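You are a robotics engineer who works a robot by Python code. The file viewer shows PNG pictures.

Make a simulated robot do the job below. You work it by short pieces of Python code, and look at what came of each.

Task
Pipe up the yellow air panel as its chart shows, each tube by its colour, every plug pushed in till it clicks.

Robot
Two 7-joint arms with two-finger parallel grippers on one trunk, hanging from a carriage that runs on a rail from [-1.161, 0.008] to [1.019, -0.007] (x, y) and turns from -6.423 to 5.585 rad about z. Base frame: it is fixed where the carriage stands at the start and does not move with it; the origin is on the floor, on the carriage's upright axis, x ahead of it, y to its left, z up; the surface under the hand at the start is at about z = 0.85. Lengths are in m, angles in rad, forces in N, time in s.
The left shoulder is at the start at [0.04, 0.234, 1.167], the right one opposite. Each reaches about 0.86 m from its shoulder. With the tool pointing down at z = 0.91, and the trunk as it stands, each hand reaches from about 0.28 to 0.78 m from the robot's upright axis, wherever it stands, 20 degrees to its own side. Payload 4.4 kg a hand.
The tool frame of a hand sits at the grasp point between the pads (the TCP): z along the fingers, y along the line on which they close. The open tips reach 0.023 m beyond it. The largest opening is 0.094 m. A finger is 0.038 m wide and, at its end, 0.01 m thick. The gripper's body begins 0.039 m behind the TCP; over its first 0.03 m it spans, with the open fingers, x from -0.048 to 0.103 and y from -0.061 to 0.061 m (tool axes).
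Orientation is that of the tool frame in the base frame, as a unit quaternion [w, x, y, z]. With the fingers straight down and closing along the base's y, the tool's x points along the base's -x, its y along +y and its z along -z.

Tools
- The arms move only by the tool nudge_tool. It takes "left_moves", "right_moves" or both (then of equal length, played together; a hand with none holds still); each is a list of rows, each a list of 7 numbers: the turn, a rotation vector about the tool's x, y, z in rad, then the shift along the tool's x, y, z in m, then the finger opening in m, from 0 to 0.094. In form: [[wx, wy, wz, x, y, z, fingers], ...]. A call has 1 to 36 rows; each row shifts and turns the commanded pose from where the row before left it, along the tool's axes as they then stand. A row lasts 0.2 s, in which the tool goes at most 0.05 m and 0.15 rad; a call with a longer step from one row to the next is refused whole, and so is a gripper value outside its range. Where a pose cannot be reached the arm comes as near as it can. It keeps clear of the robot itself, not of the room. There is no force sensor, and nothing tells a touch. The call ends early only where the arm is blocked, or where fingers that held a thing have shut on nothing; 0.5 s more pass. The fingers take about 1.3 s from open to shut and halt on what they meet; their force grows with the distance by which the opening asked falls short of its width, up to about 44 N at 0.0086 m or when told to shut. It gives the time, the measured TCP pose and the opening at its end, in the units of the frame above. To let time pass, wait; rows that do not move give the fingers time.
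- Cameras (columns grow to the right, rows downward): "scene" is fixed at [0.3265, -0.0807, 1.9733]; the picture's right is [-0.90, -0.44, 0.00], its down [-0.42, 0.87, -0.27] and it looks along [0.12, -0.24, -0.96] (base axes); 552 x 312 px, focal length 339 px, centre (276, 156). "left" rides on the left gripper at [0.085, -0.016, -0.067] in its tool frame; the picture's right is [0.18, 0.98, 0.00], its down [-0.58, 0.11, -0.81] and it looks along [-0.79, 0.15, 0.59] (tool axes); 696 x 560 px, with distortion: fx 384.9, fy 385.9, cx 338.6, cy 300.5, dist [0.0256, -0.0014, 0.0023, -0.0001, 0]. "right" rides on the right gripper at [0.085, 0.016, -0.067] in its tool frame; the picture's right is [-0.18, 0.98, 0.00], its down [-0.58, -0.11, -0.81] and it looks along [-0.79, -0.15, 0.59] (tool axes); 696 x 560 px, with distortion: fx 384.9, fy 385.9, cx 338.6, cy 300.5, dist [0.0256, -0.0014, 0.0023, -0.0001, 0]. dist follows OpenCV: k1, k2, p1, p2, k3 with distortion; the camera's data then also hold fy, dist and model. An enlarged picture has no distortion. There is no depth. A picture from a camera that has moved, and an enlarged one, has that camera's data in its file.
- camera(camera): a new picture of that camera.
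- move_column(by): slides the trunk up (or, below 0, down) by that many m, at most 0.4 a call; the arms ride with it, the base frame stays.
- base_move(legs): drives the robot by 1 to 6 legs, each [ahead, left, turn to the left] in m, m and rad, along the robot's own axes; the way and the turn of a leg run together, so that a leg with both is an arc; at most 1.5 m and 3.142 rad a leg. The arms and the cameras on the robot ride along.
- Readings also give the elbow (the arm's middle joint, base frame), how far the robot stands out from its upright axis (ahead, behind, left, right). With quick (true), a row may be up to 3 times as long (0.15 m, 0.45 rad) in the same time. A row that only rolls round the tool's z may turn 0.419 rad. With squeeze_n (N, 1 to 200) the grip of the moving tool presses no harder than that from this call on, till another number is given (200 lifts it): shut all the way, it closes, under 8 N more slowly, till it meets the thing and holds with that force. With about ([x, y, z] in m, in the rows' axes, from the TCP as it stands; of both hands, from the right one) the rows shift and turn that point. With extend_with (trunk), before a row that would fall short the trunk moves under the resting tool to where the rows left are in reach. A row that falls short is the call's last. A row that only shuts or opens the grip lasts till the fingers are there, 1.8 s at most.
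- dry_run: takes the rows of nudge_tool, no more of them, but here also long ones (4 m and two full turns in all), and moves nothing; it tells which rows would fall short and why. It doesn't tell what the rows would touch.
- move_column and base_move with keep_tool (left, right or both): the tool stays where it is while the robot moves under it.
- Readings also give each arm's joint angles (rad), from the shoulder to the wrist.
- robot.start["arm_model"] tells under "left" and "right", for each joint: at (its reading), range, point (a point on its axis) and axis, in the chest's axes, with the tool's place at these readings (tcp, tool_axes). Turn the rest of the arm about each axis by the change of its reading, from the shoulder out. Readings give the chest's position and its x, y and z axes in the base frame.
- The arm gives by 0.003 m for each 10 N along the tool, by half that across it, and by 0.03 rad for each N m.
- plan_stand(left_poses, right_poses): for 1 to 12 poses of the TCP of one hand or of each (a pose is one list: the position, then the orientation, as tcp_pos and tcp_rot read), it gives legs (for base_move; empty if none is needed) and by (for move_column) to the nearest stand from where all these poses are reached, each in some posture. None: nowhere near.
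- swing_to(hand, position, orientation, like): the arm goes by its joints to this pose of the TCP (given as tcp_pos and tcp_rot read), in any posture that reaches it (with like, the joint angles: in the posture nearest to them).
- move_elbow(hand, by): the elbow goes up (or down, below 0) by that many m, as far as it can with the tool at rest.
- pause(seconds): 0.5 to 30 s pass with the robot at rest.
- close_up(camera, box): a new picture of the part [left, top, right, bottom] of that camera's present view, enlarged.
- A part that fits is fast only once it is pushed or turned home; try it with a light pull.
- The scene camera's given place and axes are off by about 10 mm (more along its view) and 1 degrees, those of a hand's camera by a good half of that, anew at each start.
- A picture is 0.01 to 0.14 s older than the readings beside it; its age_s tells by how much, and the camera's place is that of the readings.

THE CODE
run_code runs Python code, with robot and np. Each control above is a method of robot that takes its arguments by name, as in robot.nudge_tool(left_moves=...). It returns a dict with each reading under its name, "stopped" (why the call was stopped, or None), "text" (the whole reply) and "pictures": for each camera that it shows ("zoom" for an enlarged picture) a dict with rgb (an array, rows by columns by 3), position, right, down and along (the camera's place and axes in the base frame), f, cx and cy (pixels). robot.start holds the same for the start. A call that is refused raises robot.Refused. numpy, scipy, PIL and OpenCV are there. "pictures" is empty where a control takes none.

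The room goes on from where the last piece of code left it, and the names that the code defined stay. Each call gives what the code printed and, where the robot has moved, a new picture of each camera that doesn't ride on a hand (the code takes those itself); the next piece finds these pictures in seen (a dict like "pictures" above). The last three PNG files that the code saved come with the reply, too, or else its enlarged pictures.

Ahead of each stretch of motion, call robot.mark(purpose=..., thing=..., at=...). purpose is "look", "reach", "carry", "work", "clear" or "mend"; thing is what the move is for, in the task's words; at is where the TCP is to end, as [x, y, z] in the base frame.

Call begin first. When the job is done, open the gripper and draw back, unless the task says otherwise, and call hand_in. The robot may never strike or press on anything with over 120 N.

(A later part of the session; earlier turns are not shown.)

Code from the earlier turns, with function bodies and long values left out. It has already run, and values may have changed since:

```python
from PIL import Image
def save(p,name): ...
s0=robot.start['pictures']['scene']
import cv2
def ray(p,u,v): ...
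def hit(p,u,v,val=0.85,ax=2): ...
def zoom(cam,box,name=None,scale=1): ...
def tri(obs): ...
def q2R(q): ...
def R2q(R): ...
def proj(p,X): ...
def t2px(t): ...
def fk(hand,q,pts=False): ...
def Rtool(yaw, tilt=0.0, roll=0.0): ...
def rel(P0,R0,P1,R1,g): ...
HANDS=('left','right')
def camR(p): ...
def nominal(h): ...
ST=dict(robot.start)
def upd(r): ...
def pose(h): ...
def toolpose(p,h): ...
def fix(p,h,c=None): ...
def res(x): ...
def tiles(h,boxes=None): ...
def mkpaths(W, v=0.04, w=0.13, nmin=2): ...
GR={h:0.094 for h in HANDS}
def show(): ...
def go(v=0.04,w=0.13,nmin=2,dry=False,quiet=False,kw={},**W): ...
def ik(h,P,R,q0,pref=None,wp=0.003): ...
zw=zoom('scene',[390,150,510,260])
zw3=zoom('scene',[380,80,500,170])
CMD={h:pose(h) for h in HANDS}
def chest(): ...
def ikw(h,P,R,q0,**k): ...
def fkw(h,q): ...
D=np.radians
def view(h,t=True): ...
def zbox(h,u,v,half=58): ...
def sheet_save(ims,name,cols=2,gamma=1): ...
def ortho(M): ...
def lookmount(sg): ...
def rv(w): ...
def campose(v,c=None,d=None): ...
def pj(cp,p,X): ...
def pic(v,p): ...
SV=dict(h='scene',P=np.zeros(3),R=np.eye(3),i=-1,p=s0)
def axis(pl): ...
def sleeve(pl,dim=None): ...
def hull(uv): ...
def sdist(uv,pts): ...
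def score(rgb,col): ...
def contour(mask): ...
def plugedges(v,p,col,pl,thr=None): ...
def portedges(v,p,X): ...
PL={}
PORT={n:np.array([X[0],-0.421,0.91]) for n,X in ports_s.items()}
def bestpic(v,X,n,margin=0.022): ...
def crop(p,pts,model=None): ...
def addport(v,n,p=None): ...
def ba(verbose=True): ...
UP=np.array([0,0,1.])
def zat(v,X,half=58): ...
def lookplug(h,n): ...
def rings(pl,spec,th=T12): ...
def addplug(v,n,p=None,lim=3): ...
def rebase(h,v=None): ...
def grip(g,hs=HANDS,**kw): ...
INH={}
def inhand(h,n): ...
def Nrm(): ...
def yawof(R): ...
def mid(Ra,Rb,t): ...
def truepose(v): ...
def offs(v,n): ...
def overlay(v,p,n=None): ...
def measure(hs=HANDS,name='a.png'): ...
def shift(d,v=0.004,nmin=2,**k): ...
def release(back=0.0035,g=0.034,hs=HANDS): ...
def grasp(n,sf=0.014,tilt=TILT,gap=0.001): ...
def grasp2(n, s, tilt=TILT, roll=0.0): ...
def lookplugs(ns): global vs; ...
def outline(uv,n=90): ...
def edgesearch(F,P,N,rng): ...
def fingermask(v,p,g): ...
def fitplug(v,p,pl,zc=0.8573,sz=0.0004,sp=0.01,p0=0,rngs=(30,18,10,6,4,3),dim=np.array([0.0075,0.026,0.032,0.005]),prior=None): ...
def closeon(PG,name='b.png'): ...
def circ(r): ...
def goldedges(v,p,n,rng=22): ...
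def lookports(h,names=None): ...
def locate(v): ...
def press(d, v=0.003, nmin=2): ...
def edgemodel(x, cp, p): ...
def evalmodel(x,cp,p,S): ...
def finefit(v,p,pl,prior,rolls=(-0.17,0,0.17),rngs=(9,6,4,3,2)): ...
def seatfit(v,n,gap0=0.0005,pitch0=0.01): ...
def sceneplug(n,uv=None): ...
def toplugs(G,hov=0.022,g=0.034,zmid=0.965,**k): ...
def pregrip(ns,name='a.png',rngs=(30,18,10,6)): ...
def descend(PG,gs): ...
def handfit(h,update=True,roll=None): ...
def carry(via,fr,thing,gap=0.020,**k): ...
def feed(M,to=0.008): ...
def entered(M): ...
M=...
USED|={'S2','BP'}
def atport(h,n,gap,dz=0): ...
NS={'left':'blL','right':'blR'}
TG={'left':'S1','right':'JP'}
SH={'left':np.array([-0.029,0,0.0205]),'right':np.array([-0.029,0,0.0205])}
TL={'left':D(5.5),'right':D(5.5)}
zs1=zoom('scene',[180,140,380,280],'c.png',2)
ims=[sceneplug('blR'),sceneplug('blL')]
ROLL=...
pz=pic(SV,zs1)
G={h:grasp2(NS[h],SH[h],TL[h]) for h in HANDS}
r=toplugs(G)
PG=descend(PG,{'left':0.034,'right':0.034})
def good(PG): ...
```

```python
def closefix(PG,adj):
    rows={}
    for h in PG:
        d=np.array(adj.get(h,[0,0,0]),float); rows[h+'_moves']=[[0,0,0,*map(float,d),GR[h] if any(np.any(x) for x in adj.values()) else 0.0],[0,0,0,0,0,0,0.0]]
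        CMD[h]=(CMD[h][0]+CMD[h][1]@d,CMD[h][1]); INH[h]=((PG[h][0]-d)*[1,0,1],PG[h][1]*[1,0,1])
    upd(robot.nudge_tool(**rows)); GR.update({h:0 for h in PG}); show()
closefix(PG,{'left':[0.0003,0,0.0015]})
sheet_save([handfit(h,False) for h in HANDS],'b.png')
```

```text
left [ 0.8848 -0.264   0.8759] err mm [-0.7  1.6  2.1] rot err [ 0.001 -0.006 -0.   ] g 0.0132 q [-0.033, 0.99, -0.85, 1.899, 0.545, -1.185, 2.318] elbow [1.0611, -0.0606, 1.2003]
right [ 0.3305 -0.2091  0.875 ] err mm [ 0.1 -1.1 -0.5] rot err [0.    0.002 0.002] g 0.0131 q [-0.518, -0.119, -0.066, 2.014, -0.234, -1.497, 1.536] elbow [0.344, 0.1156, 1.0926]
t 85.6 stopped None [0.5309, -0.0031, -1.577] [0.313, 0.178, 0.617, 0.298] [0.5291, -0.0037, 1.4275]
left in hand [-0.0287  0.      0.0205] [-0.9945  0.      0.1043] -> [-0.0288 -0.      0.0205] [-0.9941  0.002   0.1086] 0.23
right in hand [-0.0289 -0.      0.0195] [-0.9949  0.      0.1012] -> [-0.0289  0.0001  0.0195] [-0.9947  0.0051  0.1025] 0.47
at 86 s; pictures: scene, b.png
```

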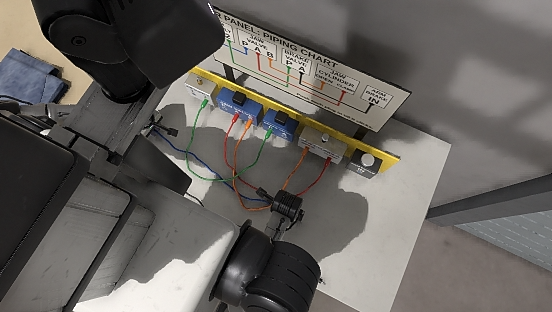

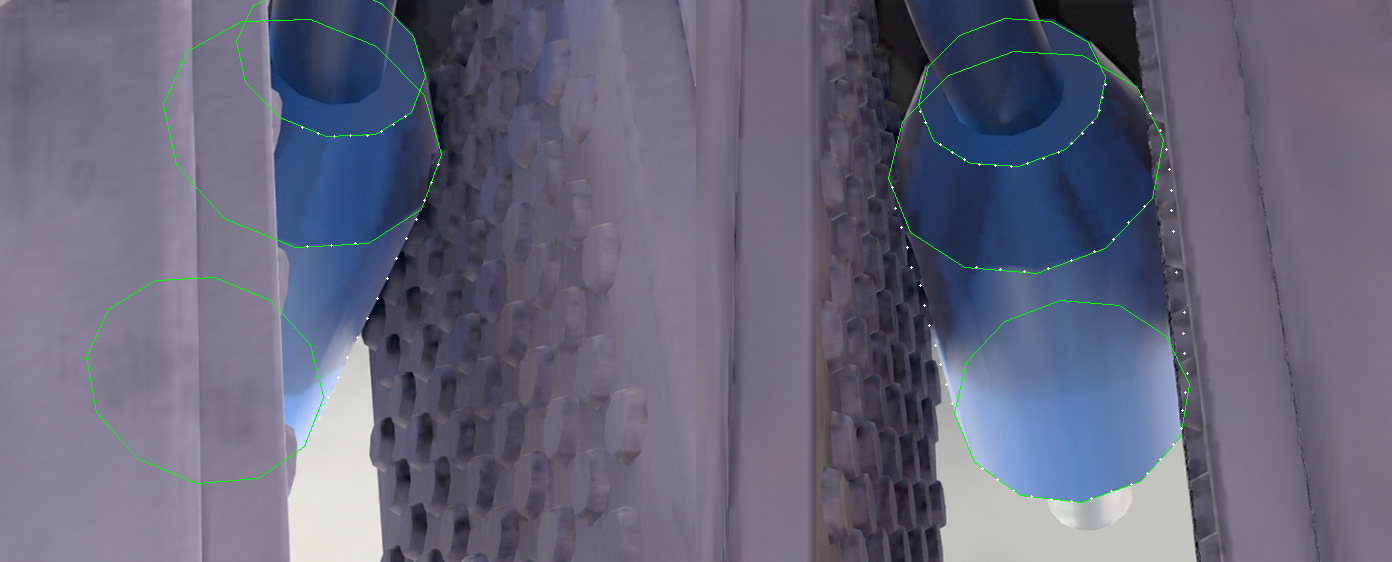

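```python
ROLL={'left':D(-8),'right':D(6)}
CMD['left']=(CMD['left'][0]+[-0.0005,0,0.0013],CMD['left'][1]); CMD['right']=(CMD['right'][0]+[0,-0.0007,-0.001],CMD['right'][1])
via={'left':[(0.883,-0.215,0.902),(0.872,-0.16,0.912),(0.85,-0.18,0.975),(0.815,-0.30,0.972)],'right':[(0.333,-0.178,0.898),(0.36,-0.14,0.912),(0.48,-0.17,0.975),(0.655,-0.30,0.972)]}
r=carry(via,(0.03,0.25,0.65,0.97),'blue tube',gap=0.021)
if r: M=measure(); zoom('scene',[130,60,380,270],'b.png',2)
```

```text
left [ 0.8015 -0.3785  0.9275] err mm [-3.3  0.5  0.4] rot err [-0.001 -0.007  0.004] g 0.0132 q [0.365, 0.922, -1.056, 1.864, 0.792, -1.11, 0.88] elbow [1.0452, -0.1471, 1.2035]
right [ 0.6814 -0.3768  0.9253] err mm [ 0.8  1.4 -1. ] rot err [-0.002  0.001 -0.001] g 0.0131 q [0.393, -0.164, -1.073, 1.299, 0.225, -1.489, 1.086] elbow [0.3809, -0.1951, 1.0964]
t 91.3 stopped None [0.5309, -0.0031, -1.577] [0.417, 0.094, 0.598, 0.3] [0.5291, -0.0037, 1.4275]
left ports ['JP'] gold [('S2', 14, np.float64(0.994)), ('JP', 20, np.float64(1.001))]
  rms 0.6069388969002146
left S1 d [ 1.7 -0.9  1.7  1.4  0.8 -1. ] shoulder mm [-1.65 22.29 -0.64] tip [-1.58  8.29 -0.66] axis [ 0.0055 -1.     -0.0011]
right ports ['S1'] gold [('S1', 28, np.float64(1.003)), ('S2', 32, np.float64(0.998)), ('JP', 13, np.float64(1.0)), ('JA', 12, np.float64(1.003)), ('JB', 32, np.float64(1.0))]
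  rms 0.8871620274835937
right JP d [-1.1  0.2 -2.3  0.5  0.1 -0.1] shoulder mm [ 1.17 22.39 -1.01] tip [ 1.12  8.39 -0.97] axis [-0.0034 -1.      0.0027]
at 92 s; pictures: scene, a.png, b.png
```

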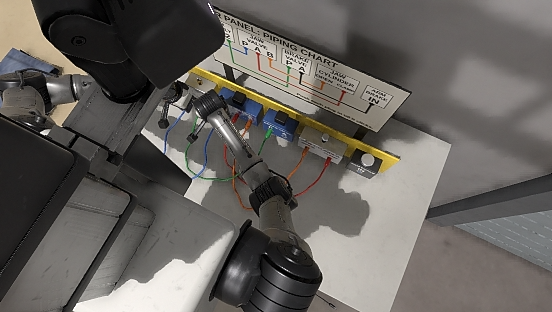

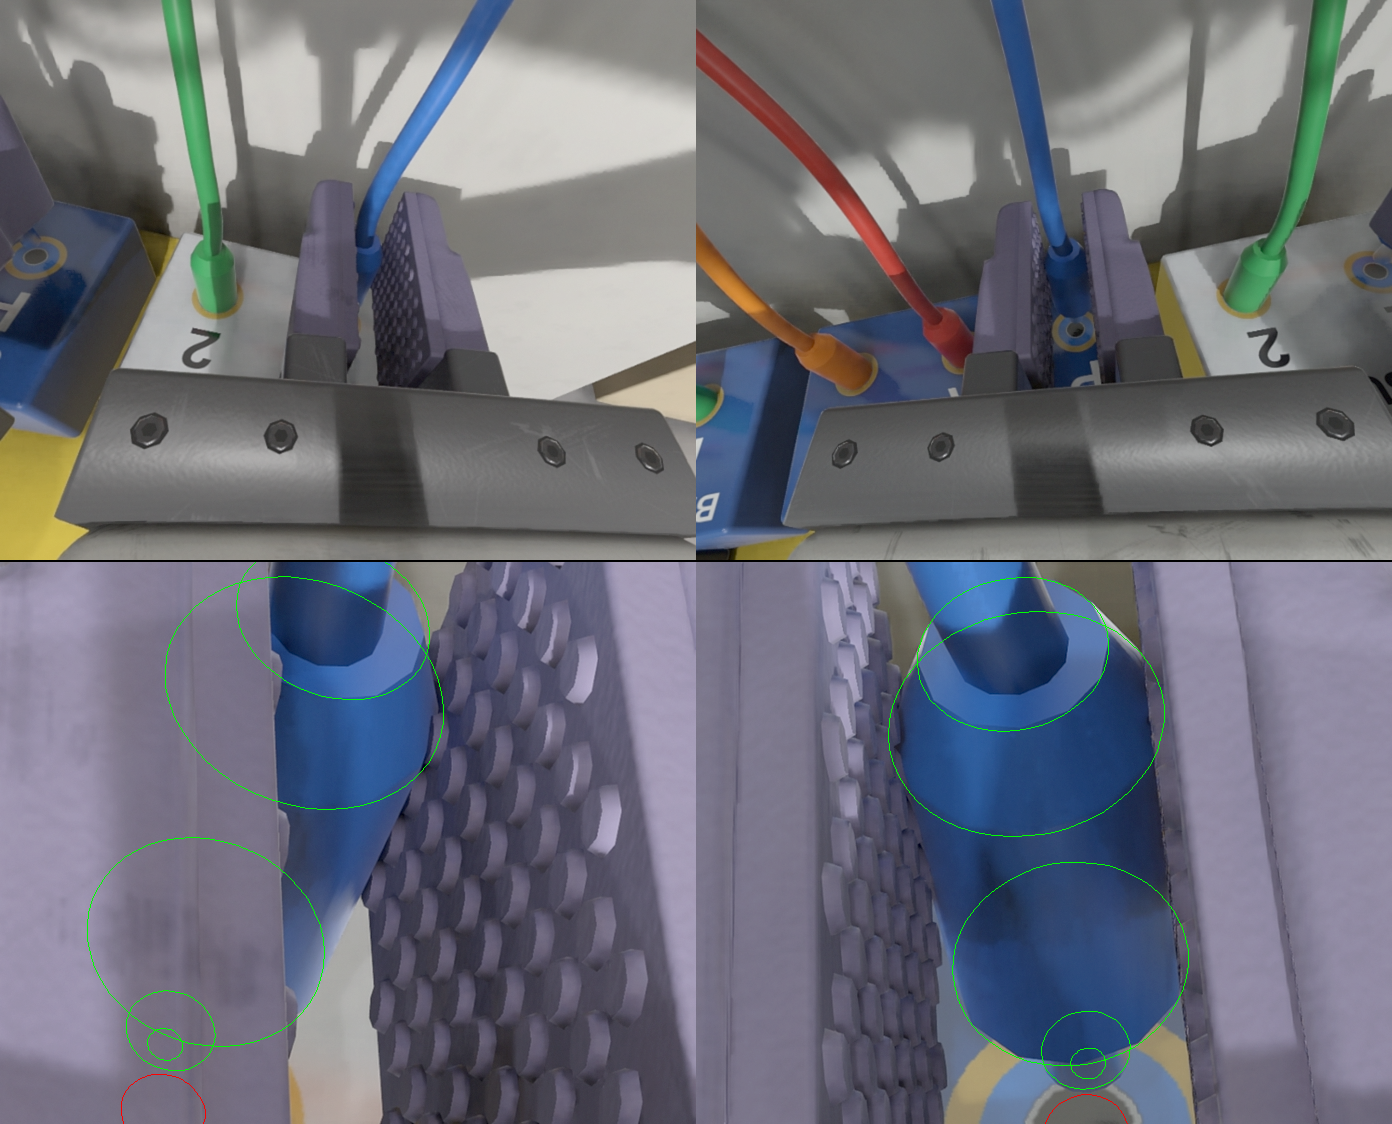

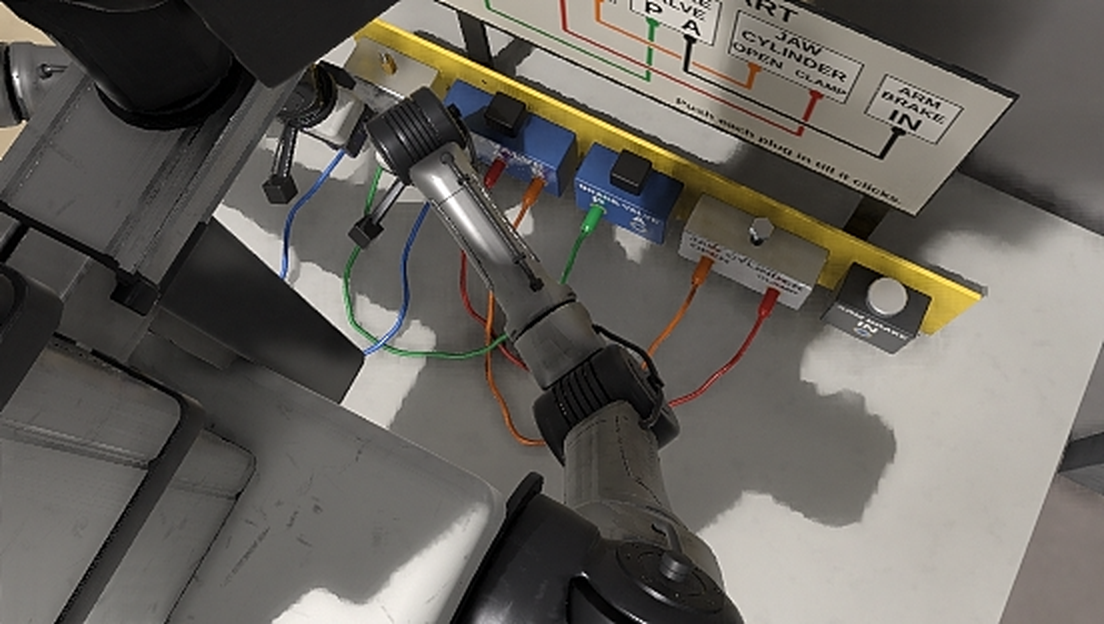

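```python
zq=zoom('scene',[280,255,372,312]); Image.fromarray(zq['rgb']).point(lambda v:255*(v/255)**0.7).resize((1104,624),Image.LANCZOS).save('a.png')
zr=zoom('scene',[160,150,300,250]); Image.fromarray(zr['rgb']).point(lambda v:255*(v/255)**0.7).resize((1104,624),Image.LANCZOS).save('b.png')
```

```text
at 92 s; pictures: a.png, b.png
```

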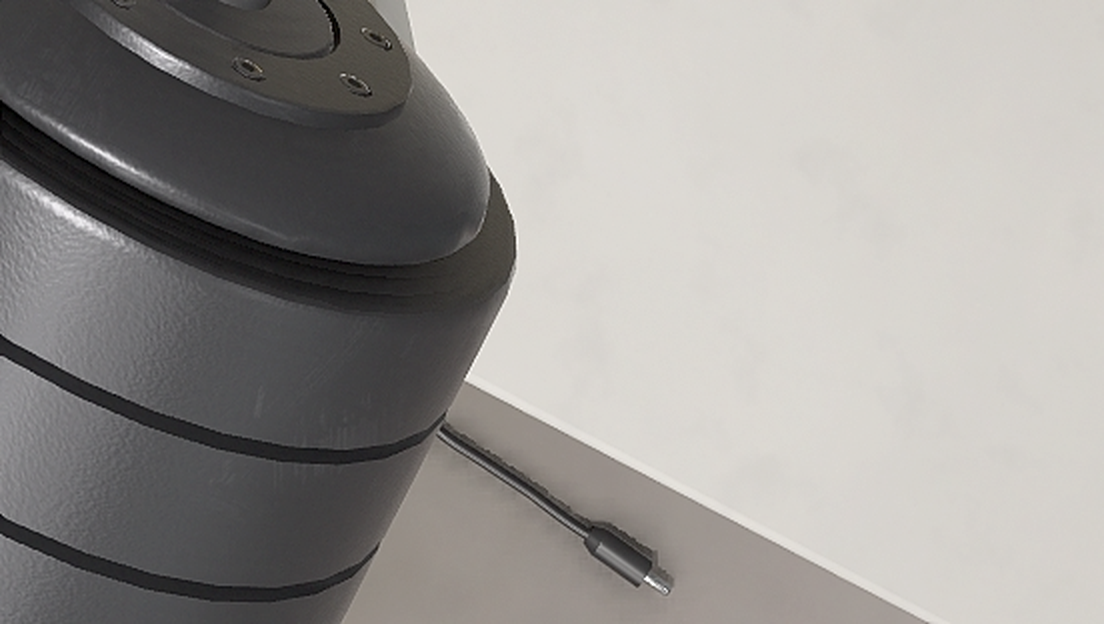

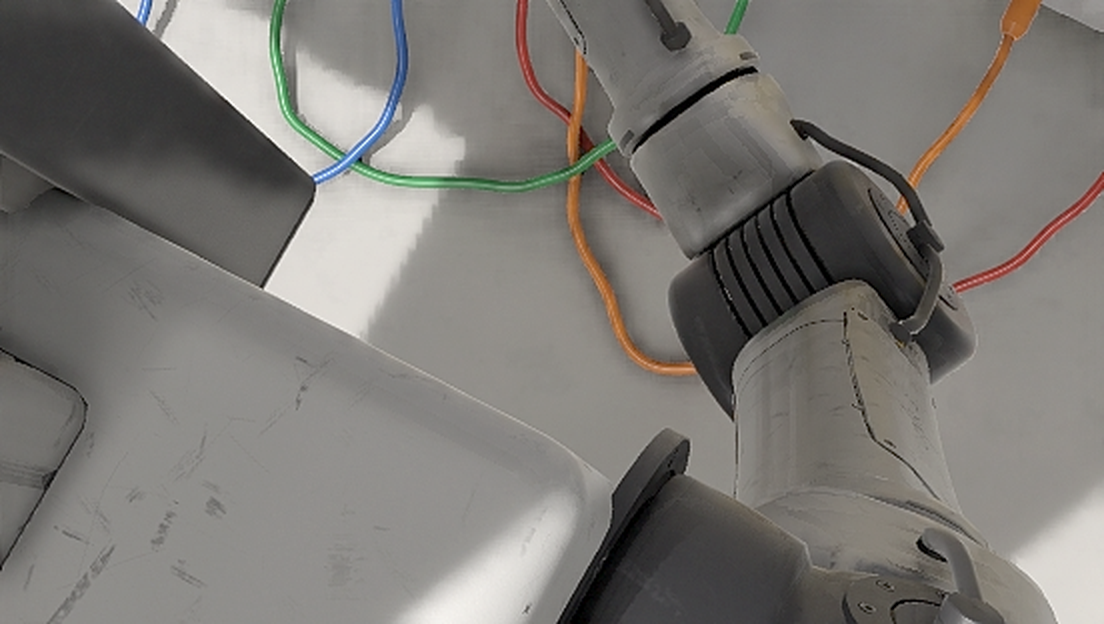

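```python
print('black on floor',hit(pic(SV,zq),620/2,555/2,0.0075),hit(pic(SV,zq),668/2,592/2,0.0075),hit(pic(SV,zq),590/2,537/2,0.0075),hit(pic(SV,zq),442/2,430/2,0.003))
def measure(hs=HANDS,name='a.png'):
    out={};ims=[];ps=[]
    for h in hs:
        v=lookports(h); locate(v); v['gold']=[]
        for n,p in v['z'].items():
            if n in PORT:
                r=goldedges(v,p,n,8)
                if r and abs(r[1]-1)<0.03: v['gold'].append((n,p,r[0],r[1]))
        print('   ',[(g[0],len(g[2])) for g in v['gold']]); locate(v)
        out[h]=(v,*offs(v,TG[h])); ims.append(overlay(v,v['z']['g'],TG[h])); ps.append((255*(v['p']['rgb']/255)**0.7).astype(np.uint8))
    sheet_save(ps+ims,name); return out
M=measure()
robot.mark(purpose='work',thing='blue tube plugs',at=list(map(float,atport('left','S1',0)[0])))
M=feed(M)
if entered(M):
    press({h:[0,-0.0195,0.002-0.5*M[h][1][2],0.012] for h in HANDS},v=0.004)
    M1=measure(); print(ST['chest axes'])
```

```text
black on floor [-0.0766  0.0308  0.0075] [-0.1043  0.0358  0.0075] [-0.0601  0.0297  0.0075] [0.0246 0.0172 0.003 ]
left ports ['JP'] gold [('S2', 15, np.float64(0.992)), ('JP', 20, np.float64(1.001))]
  rms 0.6117292619612105
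    [('S2', 31), ('JP', 37)]
  rms 0.6499335846366766
left S1 d [ 0.4 -2.6  1.4  1.5  0.9 -0.8] shoulder mm [-1.54 22.38 -0.42] tip [-1.47  8.38 -0.41] axis [ 0.0052 -1.      0.0002]
right ports ['S1'] gold [('S1', 28, np.float64(1.003)), ('S2', 32, np.float64(0.998)), ('JP', 13, np.float64(0.999)), ('JA', 12, np.float64(1.003)), ('JB', 32, np.float64(1.001))]
  rms 0.8783764254879763
    [('S1', 28), ('S2', 32), ('JP', 13), ('JA', 12), ('JB', 32)]
  rms 0.8637982944829667
right JP d [-1.1  0.2 -2.2  0.5  0.1 -0.1] shoulder mm [ 1.16 22.38 -1.  ] tip [ 1.12  8.38 -0.96] axis [-0.0033 -1.      0.0028]
left [ 0.8042 -0.3896  0.9277] err mm [-2.   3.8 -0. ] rot err [ 0.005 -0.004  0.   ] g 0.0132 q [0.387, 0.909, -1.051, 1.831, 0.817, -1.117, 0.85] elbow [1.0426, -0.1566, 1.1997]
right [ 0.6807 -0.3883  0.9258] err mm [ 1.3  4.2 -1.7] rot err [-0.     0.002 -0.001] g 0.0131 q [0.415, -0.173, -1.058, 1.265, 0.237, -1.48, 1.066] elbow [0.3865, -0.2055, 1.099]
t 93.3 stopped None [0.5309, -0.0031, -1.577] [0.429, 0.094, 0.594, 0.301] [0.5291, -0.0028, 1.4266]
left ports ['JP'] gold [('S2', 32, np.float64(0.995)), ('JP', 25, np.float64(1.011))]
  rms 0.7146358626833996
    [('S2', 32), ('JP', 25)]
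  rms 0.6291026127140699
left S1 d [-1.  -4.1  0.9  0.2  0.3  0.1] shoulder mm [-0.13 10.72  0.53] tip [-0.12 -3.28  0.48] axis [ 0.0013 -1.     -0.0038]
fail 99 S1
right ports [] gold [('S1', 21, np.float64(1.001)), ('S2', 32, np.float64(0.998)), ('JP', 11, np.float64(1.001)), ('JA', 11, np.float64(0.997)), ('JB', 32, np.float64(1.002))]
  rms 0.8101535077687713
    [('S1', 21), ('S2', 32), ('JP', 11), ('JA', 18), ('JB', 32)]
  rms 0.8162503410659195
right JP d [-2.2 -1.  -1.9  0.  -0.2  0.1] shoulder mm [ 0.05 10.59 -0.32] tip [ 0.01 -3.41 -0.29] axis [-0.003  -1.      0.0024]
left [ 0.8035 -0.3993  0.9275] err mm [-2.6 13.4 -1.8] rot err [ 0.018 -0.003 -0.003] g 0.0132 q [0.414, 0.89, -1.044, 1.794, 0.845, -1.122, 0.817] elbow [1.0356, -0.1647, 1.1971]
right [ 0.6789 -0.3979  0.9267] err mm [-0.4 13.9 -2.8] rot err [0.014 0.005 0.004] g 0.0131 q [0.445, -0.185, -1.042, 1.223, 0.253, -1.471, 1.04] elbow [0.3877, -0.213, 1.1066]
t 94.9 stopped None [0.5309, -0.0031, -1.575] [0.439, 0.094, 0.59, 0.301] [0.5288, 0.001, 1.4288]
fail 100 JP
left ports [] gold [('S2', 32, np.float64(0.996)), ('JP', 14, np.float64(1.001))]
  rms 0.6942514573283629
    [('S2', 32), ('JP', 14)]
  rms 0.6175073322134997
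left S1 d [-0.4 -2.   1.5  1.1  0.3  0.4] shoulder mm [-0.05  1.15  0.55] tip [ -0.06 -12.85   0.47] axis [-0.001  -1.     -0.0057]
right ports [] gold [('S2', 27, np.float64(0.998)), ('JP', 9, np.float64(0.985)), ('JA', 24, np.float64(1.005)), ('JB', 25, np.float64(1.007))]
  rms 0.8462668842337802
    [('S2', 32), ('JP', 10), ('JA', 32), ('JB', 32)]
  rms 0.8681535441211037
right JP d [-1.4  0.4 -0.8  1.5 -0.3 -0.4] shoulder mm [-0.07  1.02 -0.08] tip [ -0.01 -12.98  -0.09] axis [ 0.0037 -1.     -0.0009]
[[-0.006, -1.0, -0.0051], [1.0, -0.006, -0.0003], [0.0002, -0.0051, 1.0]]
at 95 s; pictures: scene, a.png
```

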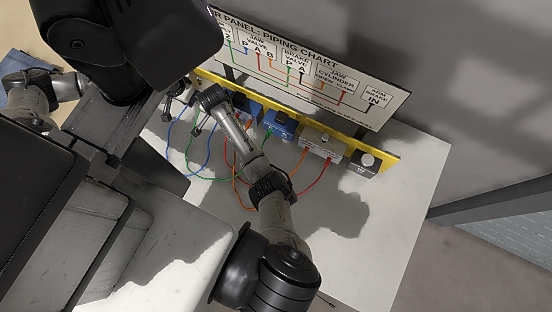

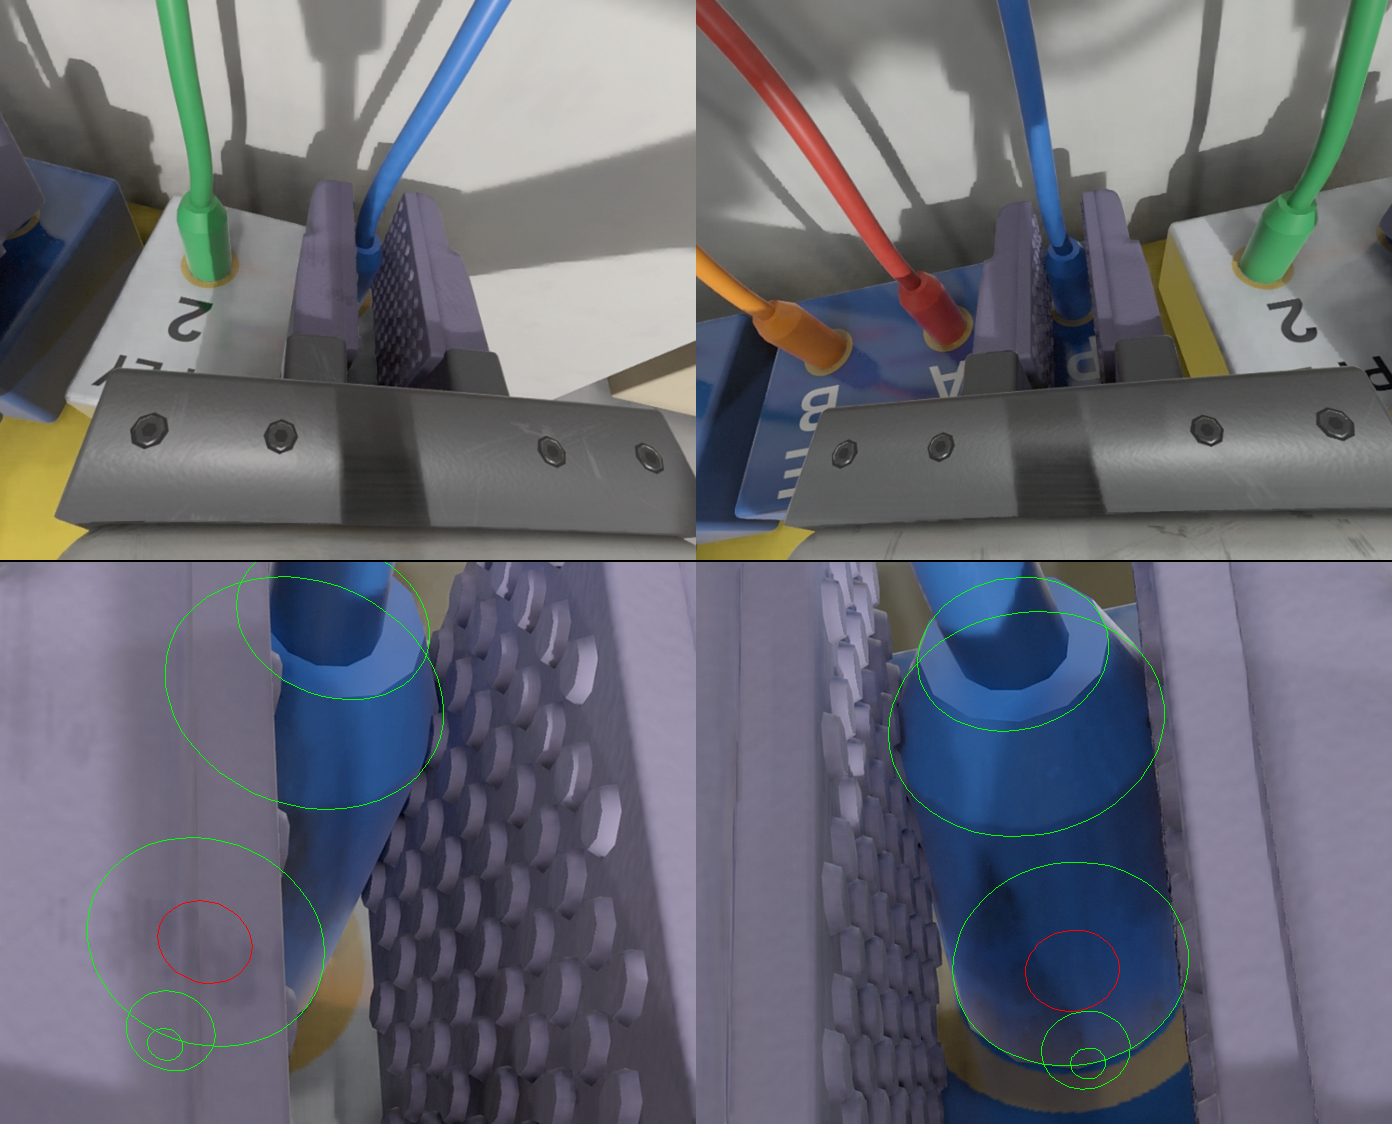

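```python
press({'left':[0,-0.0025,0.0004,0.002],'right':[0,-0.0025,0.0014,-0.006]},v=0.003)
M1=measure(name='c.png')
press({'left':[0,0.019,-0.0030,-0.016],'right':[0,0.019,-0.0031,-0.018]},v=0.006)
M=measure(name='b.png'); print(ST['chest axes'])
if all(M[h][1][1]-M1[h][1][1]<0.0005 for h in HANDS):
    robot.mark(purpose='clear',thing='blue tube plugs',at=list(map(float,CMD['left'][0])))
    release(0.004,0.036)
    M=measure(name='b.png')
    sheet_save([seatfit(M[h][0],TG[h],0.0003,0.0)[3] for h in HANDS],'a.png')
```

```text
left [ 0.8037 -0.3993  0.9274] err mm [-2.3 15.9 -2.3] rot err [ 0.018 -0.004 -0.005] g 0.0132 q [0.415, 0.89, -1.044, 1.792, 0.846, -1.122, 0.812] elbow [1.0364, -0.1645, 1.197]
right [ 0.6789 -0.3982  0.9271] err mm [-0.4 16.2 -3.9] rot err [0.021 0.004 0.002] g 0.0131 q [0.449, -0.187, -1.035, 1.218, 0.264, -1.473, 1.033] elbow [0.3891, -0.2153, 1.1087]
t 95.9 stopped None [0.5309, -0.0031, -1.577] [0.439, 0.094, 0.59, 0.301] [0.5299, 0.0014, 1.4274]
fail 102 JP
left ports [] gold [('S2', 31, np.float64(0.994)), ('JP', 13, np.float64(1.006))]
  rms 0.7587303354449801
    [('S2', 32), ('JP', 14)]
  rms 0.6556632983741246
left S1 d [-0.4 -0.7  1.6  1.1  0.5  0.4] shoulder mm [0.06 1.26 0.55] tip [  0.01 -12.74   0.5 ] axis [-0.0036 -1.     -0.004 ]
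right ports [] gold [('S2', 21, np.float64(0.998)), ('JP', 9, np.float64(0.985)), ('JA', 20, np.float64(1.003)), ('JB', 20, np.float64(1.013))]
  rms 0.8722383627749573
    [('S2', 32), ('JP', 10), ('JA', 32), ('JB', 32)]
  rms 0.8785094648747745
right JP d [-2.1 -1.5  0.8  1.5 -0.2 -0.4] shoulder mm [-0.06  0.96 -0.02] tip [ -0.02 -13.04  -0.2 ] axis [ 0.0032 -0.9999 -0.0131]
left [ 0.8037 -0.3991  0.9272] err mm [-2.5 -2.7  0.3] rot err [-0.003 -0.004 -0.006] g 0.0132 q [0.394, 0.899, -1.045, 1.812, 0.827, -1.114, 0.827] elbow [1.0394, -0.1624, 1.1961]
right [ 0.6787 -0.398   0.9269] err mm [-0.7 -2.3 -1.2] rot err [-0.001 -0.003  0.005] g 0.0131 q [0.426, -0.18, -1.04, 1.243, 0.253, -1.475, 1.038] elbow [0.3834, -0.2039, 1.1013]
t 97.4 stopped None [0.5309, -0.0031, -1.577] [0.438, 0.094, 0.592, 0.301] [0.5292, -0.0046, 1.4264]
fail 104 JP
left ports [] gold [('S2', 31, np.float64(0.995)), ('JP', 15, np.float64(1.006))]
  rms 0.7753992999049963
    [('S2', 32), ('JP', 14)]
  rms 0.6581243744471212
left S1 d [-0.5 -0.9  1.6  1.1  0.4  0.4] shoulder mm [0.07 1.28 0.49] tip [  0.01 -12.72   0.52] axis [-0.0046 -1.      0.0017]
right ports [] gold [('S2', 30, np.float64(0.997)), ('JP', 11, np.float64(1.0)), ('JA', 28, np.float64(1.003)), ('JB', 25, np.float64(1.008))]
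  rms 0.9464968008260455
    [('S2', 32), ('JP', 10), ('JA', 32), ('JB', 32)]
  rms 0.8562913973299305
right JP d [-2.   0.5  0.3  1.4 -0.3 -0.3] shoulder mm [-0.15  1.03  0.04] tip [ -0.07 -12.97  -0.08] axis [ 0.0057 -0.9999 -0.0088]
[[-0.0065, -1.0, 0.0011], [1.0, -0.0065, 0.0001], [-0.0001, 0.0011, 1.0]]
left [ 0.8051 -0.3997  0.9264] err mm [-1.   0.7 -0.5] rot err [ 0.002  0.001 -0.005] g 0.0366 q [0.4, 0.894, -1.044, 1.798, 0.841, -1.114, 0.817] elbow [1.0405, -0.1612, 1.1987]
right [ 0.6789 -0.3984  0.9272] err mm [-0.5  1.3 -0.9] rot err [-0.003 -0.002  0.005] g 0.0363 q [0.428, -0.182, -1.038, 1.241, 0.253, -1.473, 1.038] elbow [0.3868, -0.2095, 1.105]
t 98.1 stopped None [0.5309, -0.0031, -1.577] [0.44, 0.094, 0.591, 0.301] [0.528, -0.0041, 1.4271]
fail 106 JP
left ports [] gold [('S1', 28, np.float64(1.002)), ('S2', 23, np.float64(0.996))]
  rms 0.7093495392825961
    [('S1', 32), ('S2', 32)]
  rms 0.6628913993755654
left S1 d [ 0.6 -0.6 -1.6 -0.   0.5 -1.2] shoulder mm [ 0.16  0.9  -2.08] tip [  0.06 -13.1   -2.15] axis [-0.0071 -1.     -0.005 ]
right ports [] gold [('S2', 16, np.float64(0.998)), ('JP', 16, np.float64(1.0)), ('JB', 23, np.float64(1.007))]
  rms 0.7200941773390054
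    [('S2', 32), ('JP', 31), ('JB', 32)]
  rms 0.8908327777599752
right JP d [-1.3  0.6 -2.6  1.7 -0.  -0.5] shoulder mm [0.24 0.89 0.17] tip [  0.28 -13.11   0.06] axis [ 0.0027 -1.     -0.008 ]
  seat S1 x,gap,z mm [ 0.02 -0.37  0.05] yaw -0.005 pitch 0.018 roll 0.15 res 0.34
  seat JP x,gap,z mm [-0.03 -0.5   0.01] yaw -0.005 pitch 0.037 roll -0.14 res 0.41
at 98 s; pictures: scene, c.png, b.png, a.png
```

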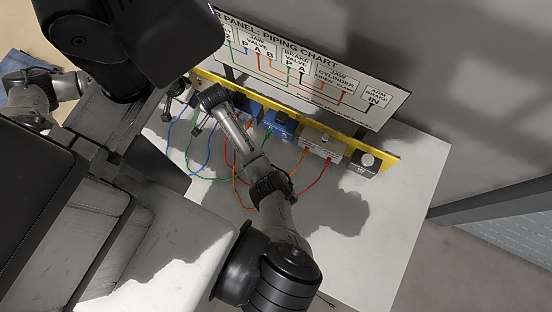

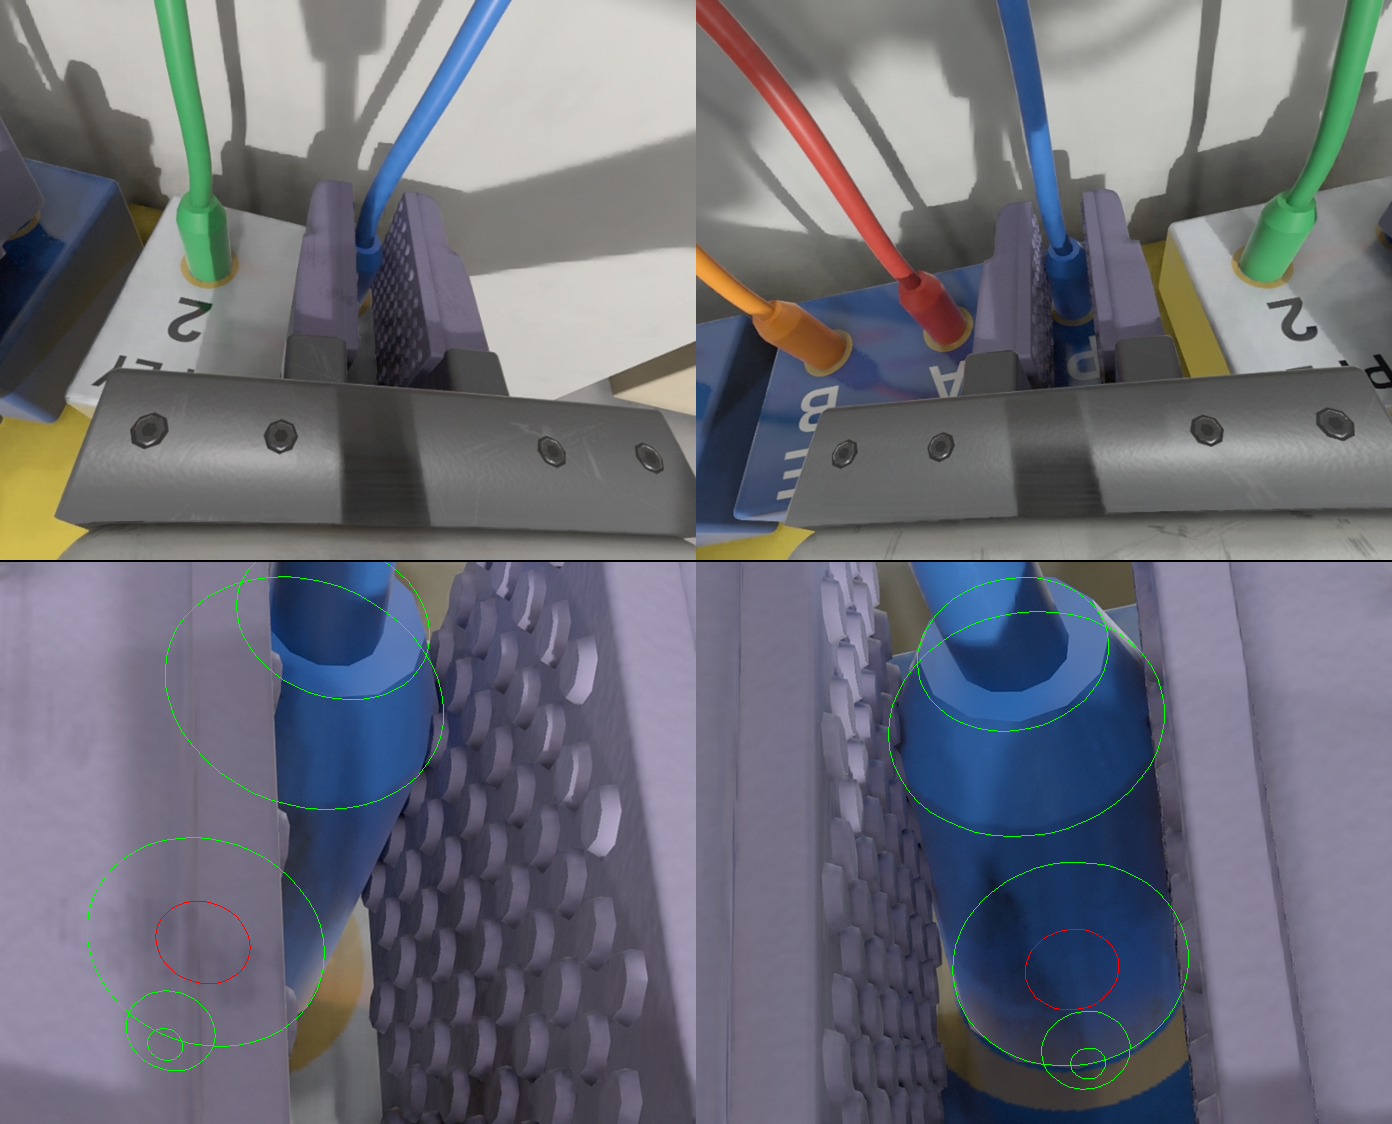

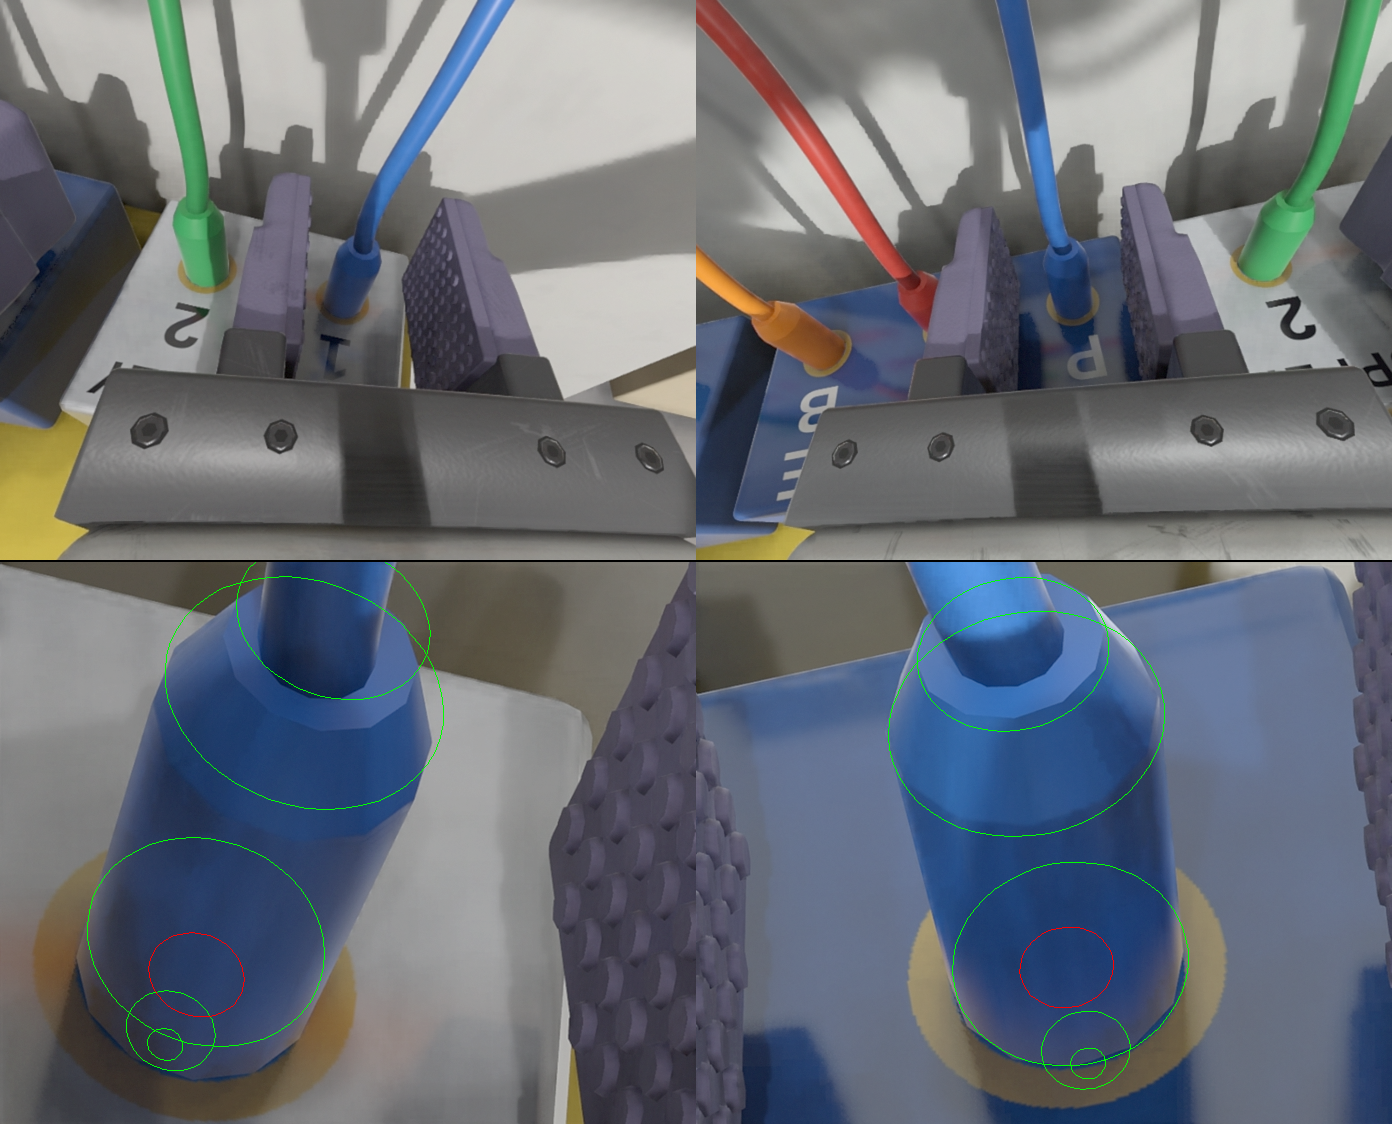

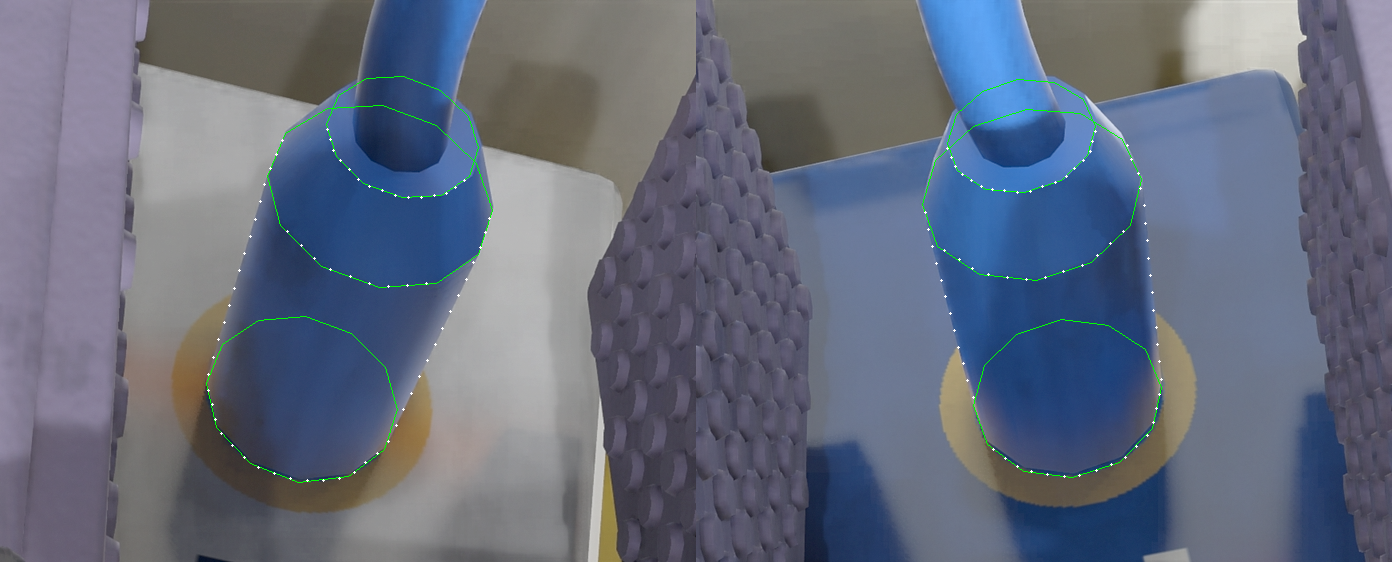

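```python
def rim(v,n):
    p=zat(v,PORT[n],58); c=pj(campose(v),p,PORT[n]+0.003*UP)[0]; s=1.7; Mx=np.array([[s,0,300-s*c[0]],[0,s,200-s*c[1]]]); im=cv2.warpAffine(p['rgb'],Mx,(600,450),flags=cv2.INTER_CUBIC)
    im=(255*(im/255)**0.5).astype(np.uint8); cv2.putText(im,n,(5,25),0,0.8,(255,255,255),2); return im
sheet_save([rim(M['left'][0],'S1'),rim(M['right'][0],'JP'),rim(M['left'][0],'S2'),rim(M['right'][0],'S2')],'a.png')
_em=edgemodel
def edgemodel_nofront(x,cp,p): return [s for s in _em(x,cp,p) if not(s[0][0]==0 and s[1][0]==0)]
edgemodel=edgemodel_nofront
for h,n in[('left','S1'),('right','JP'),('left','S2'),('right','S2'),('right','JB')]: seatfit(M[h][0],n,0.0003,0.0)
edgemodel=_em
print(ST['trunk travel left (down, up)'])
for h in HANDS:
    for yaw in(180,):
        r=robot.plan_stand(**{h+'_poses':[[-0.06,0.03,0.026,*R2q(Rtool(D(yaw),D(4)))]]}); print(h,r['text'])
```

```text
seat S1 x,gap,z mm [ 0.02  0.22 -0.01] yaw -0.003 pitch 0.003 roll 0.15 res 0.24
  seat JP x,gap,z mm [-0.01  0.8  -0.03] yaw -0.003 pitch 0.007 roll -0.12 res 0.36
  seat S2 x,gap,z mm [-0.09 -0.25 -0.05] yaw -0.002 pitch 0.004 roll 0.19 res 0.31
  seat S2 x,gap,z mm [-0.07  0.75  0.04] yaw 0.014 pitch -0.013 roll 0.19 res 0.31
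  seat JB x,gap,z mm [0.11 1.04 0.02] yaw -0.02 pitch -0.01 roll -0.24 res 0.21
[-0.564, 0.206]
left legs: None
by: None
right legs: None
by: None
at 98 s; pictures: scene, a.png
```

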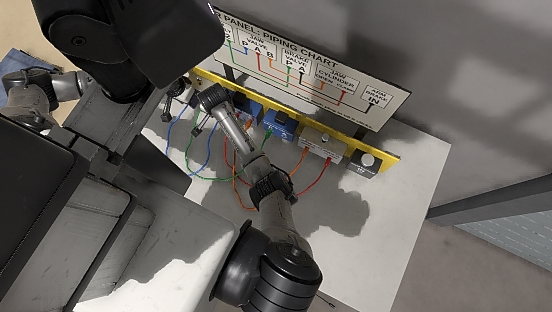

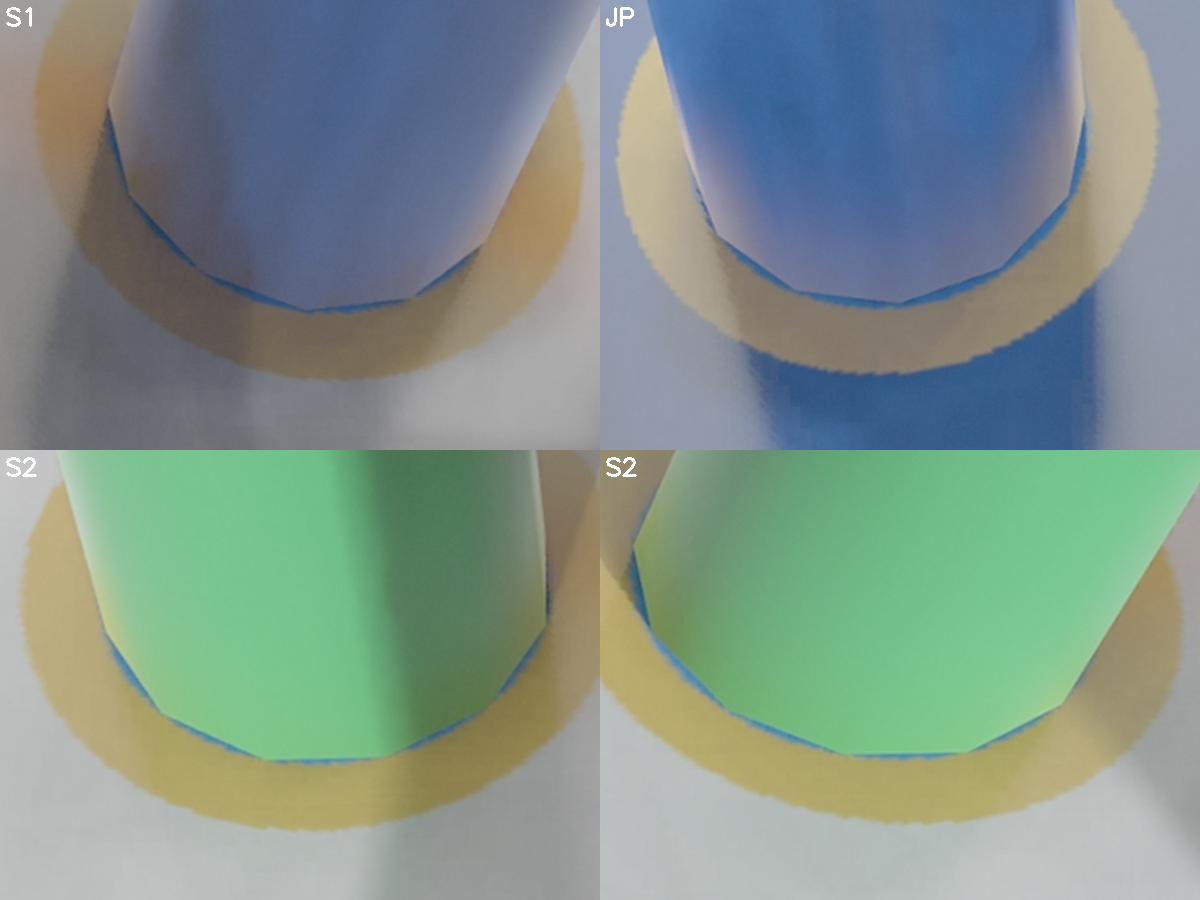

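```python
USED|={'S1','JP'}
for z in(0.03,0.05,0.08,0.12,0.2):
    r=robot.plan_stand(left_poses=[[-0.06,0.03,z,*R2q(Rtool(D(180),D(4)))]]); print(z,r['text'].replace('\n',' '))
C,RC=chest()
for h,sg in(('right',-1),('left',1)):
  S=C+RC@np.array([0.04,0.234*sg,0])
  for off in[(0,0),(0,0.08),(0,0.13),(0,0.16),(0.1,0),(0.15,0),(-0.1,0),(-0.15,0),(0.1,0.1)]:
    P=S+RC@np.array([off[0],off[1]*sg,-0.8385]); R=Rtool(-np.pi/2,0)
    seq=[CMD[h],(P+0.25*UP,R),(P,R)]
    print(h,off,robot.dry_run(**{h+'_moves':[rel(*seq[i],*seq[i+1],0.034) for i in range(2)]})['text'][:170])
print('table corner',hit(pic(SV,zw3),633/2,449/2,0.85),hit(pic(SV,zw),325/2,620/2,0.85),hit(pic(SV,zq),930/2,622/2,0.85),hit(pic(SV,s0),388,312,0.85))
print('post',hit(pic(SV,zw),415/2,392/2,0))
```

```text
0.03 legs: None by: None
0.05 legs: None by: None
0.08 legs: None by: None
0.12 legs: [[0.0, -0.8251, 0.0]] by: -0.5
0.2 legs: [[0.0, -0.8251, 0.0]] by: -0.5
right (0, 0) every row is in reach
right (0, 0.08) every row is in reach
right (0, 0.13) every row is in reach
right (0, 0.16) every row is in reach
right (0.1, 0) every row is in reach
right (0.15, 0) every row is in reach
right (-0.1, 0) every row is in reach
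right (-0.15, 0) every row is in reach
right (0.1, 0.1) every row is in reach
left (0, 0) every row is in reach
left (0, 0.08) every row is in reach
left (0, 0.13) every row is in reach
left (0, 0.16) every row is in reach
left (0.1, 0) every row is in reach
left (0.15, 0) every row is in reach
left (-0.1, 0) every row is in reach
left (-0.15, 0) every row is in reach
left (0.1, 0.1) every row is in reach
table corner [-0.0739 -0.6774  0.85  ] [-0.0741 -0.2519  0.85  ] [ 0.0092 -0.0403  0.85  ] [-0.0664 -0.0767  0.85  ]
post [-0.3791 -0.6284  0.    ]
at 98 s; pictures: scene
```

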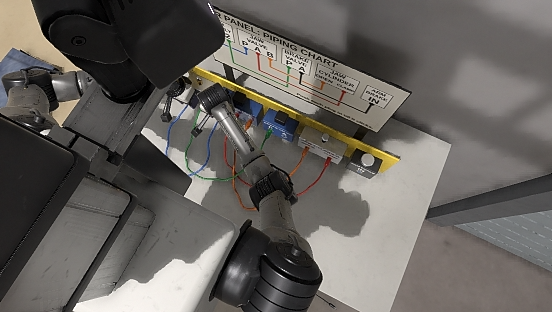

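```python
for h in HANDS: rebase(h,M[h][0])
ROLL={'left':0,'right':0}
C,RC=chest(); hd=ST['robot x, y, heading'][2]
def cw(a,l,z): P=C+RC@np.array([a,l,0]); P[2]=z; return P
tgt={'left':(cw(0.119,0.225,0.965),Rtool(hd+D(-132),D(6.5))),'right':(cw(0.27,-0.23,0.975),Rtool(hd+D(100),D(4)))}
W={}
for h in HANDS:
    P0,Ra=CMD[h]; Pa=P0+Nrm()*0.025; Pa[2]=0.96; Pb=P0+(tgt[h][0]-P0)*0.4; Pb[2]=0.968
    W[h]=[(Pa,Ra,0.036),(Pb,mid(Ra,tgt[h][1],0.12),0.036),(*tgt[h],0.036)]
robot.mark(purpose='clear',thing='blue tube plugs',at=list(map(float,tgt['left'][0])))
r=go(**W)
if r:
    zoom('scene',[130,60,410,300],'a.png',2)
```

```text
left [ 0.7501 -0.1261  0.9663] err mm [-2.2 -1.6  1.3] rot err [-0.002 -0.008  0.006] g 0.0366 q [0.417, 1.051, -1.709, 2.4, 0.384, -1.258, -0.75] elbow [1.0726, -0.1276, 1.2277]
right [ 0.2969 -0.2729  0.9774] err mm [ 0.6 -0.2  2.4] rot err [ 0.002  0.002 -0.002] g 0.0363 q [0.424, 0.988, -1.267, 2.211, 0.721, -1.33, -0.541] elbow [-0.0022, -0.1443, 1.2199]
t 103.6 stopped None [0.5309, -0.0031, -1.577] [0.325, 0.094, 0.613, 0.603] [0.5281, -0.0042, 1.4276]
at 104 s; pictures: scene, a.png
```

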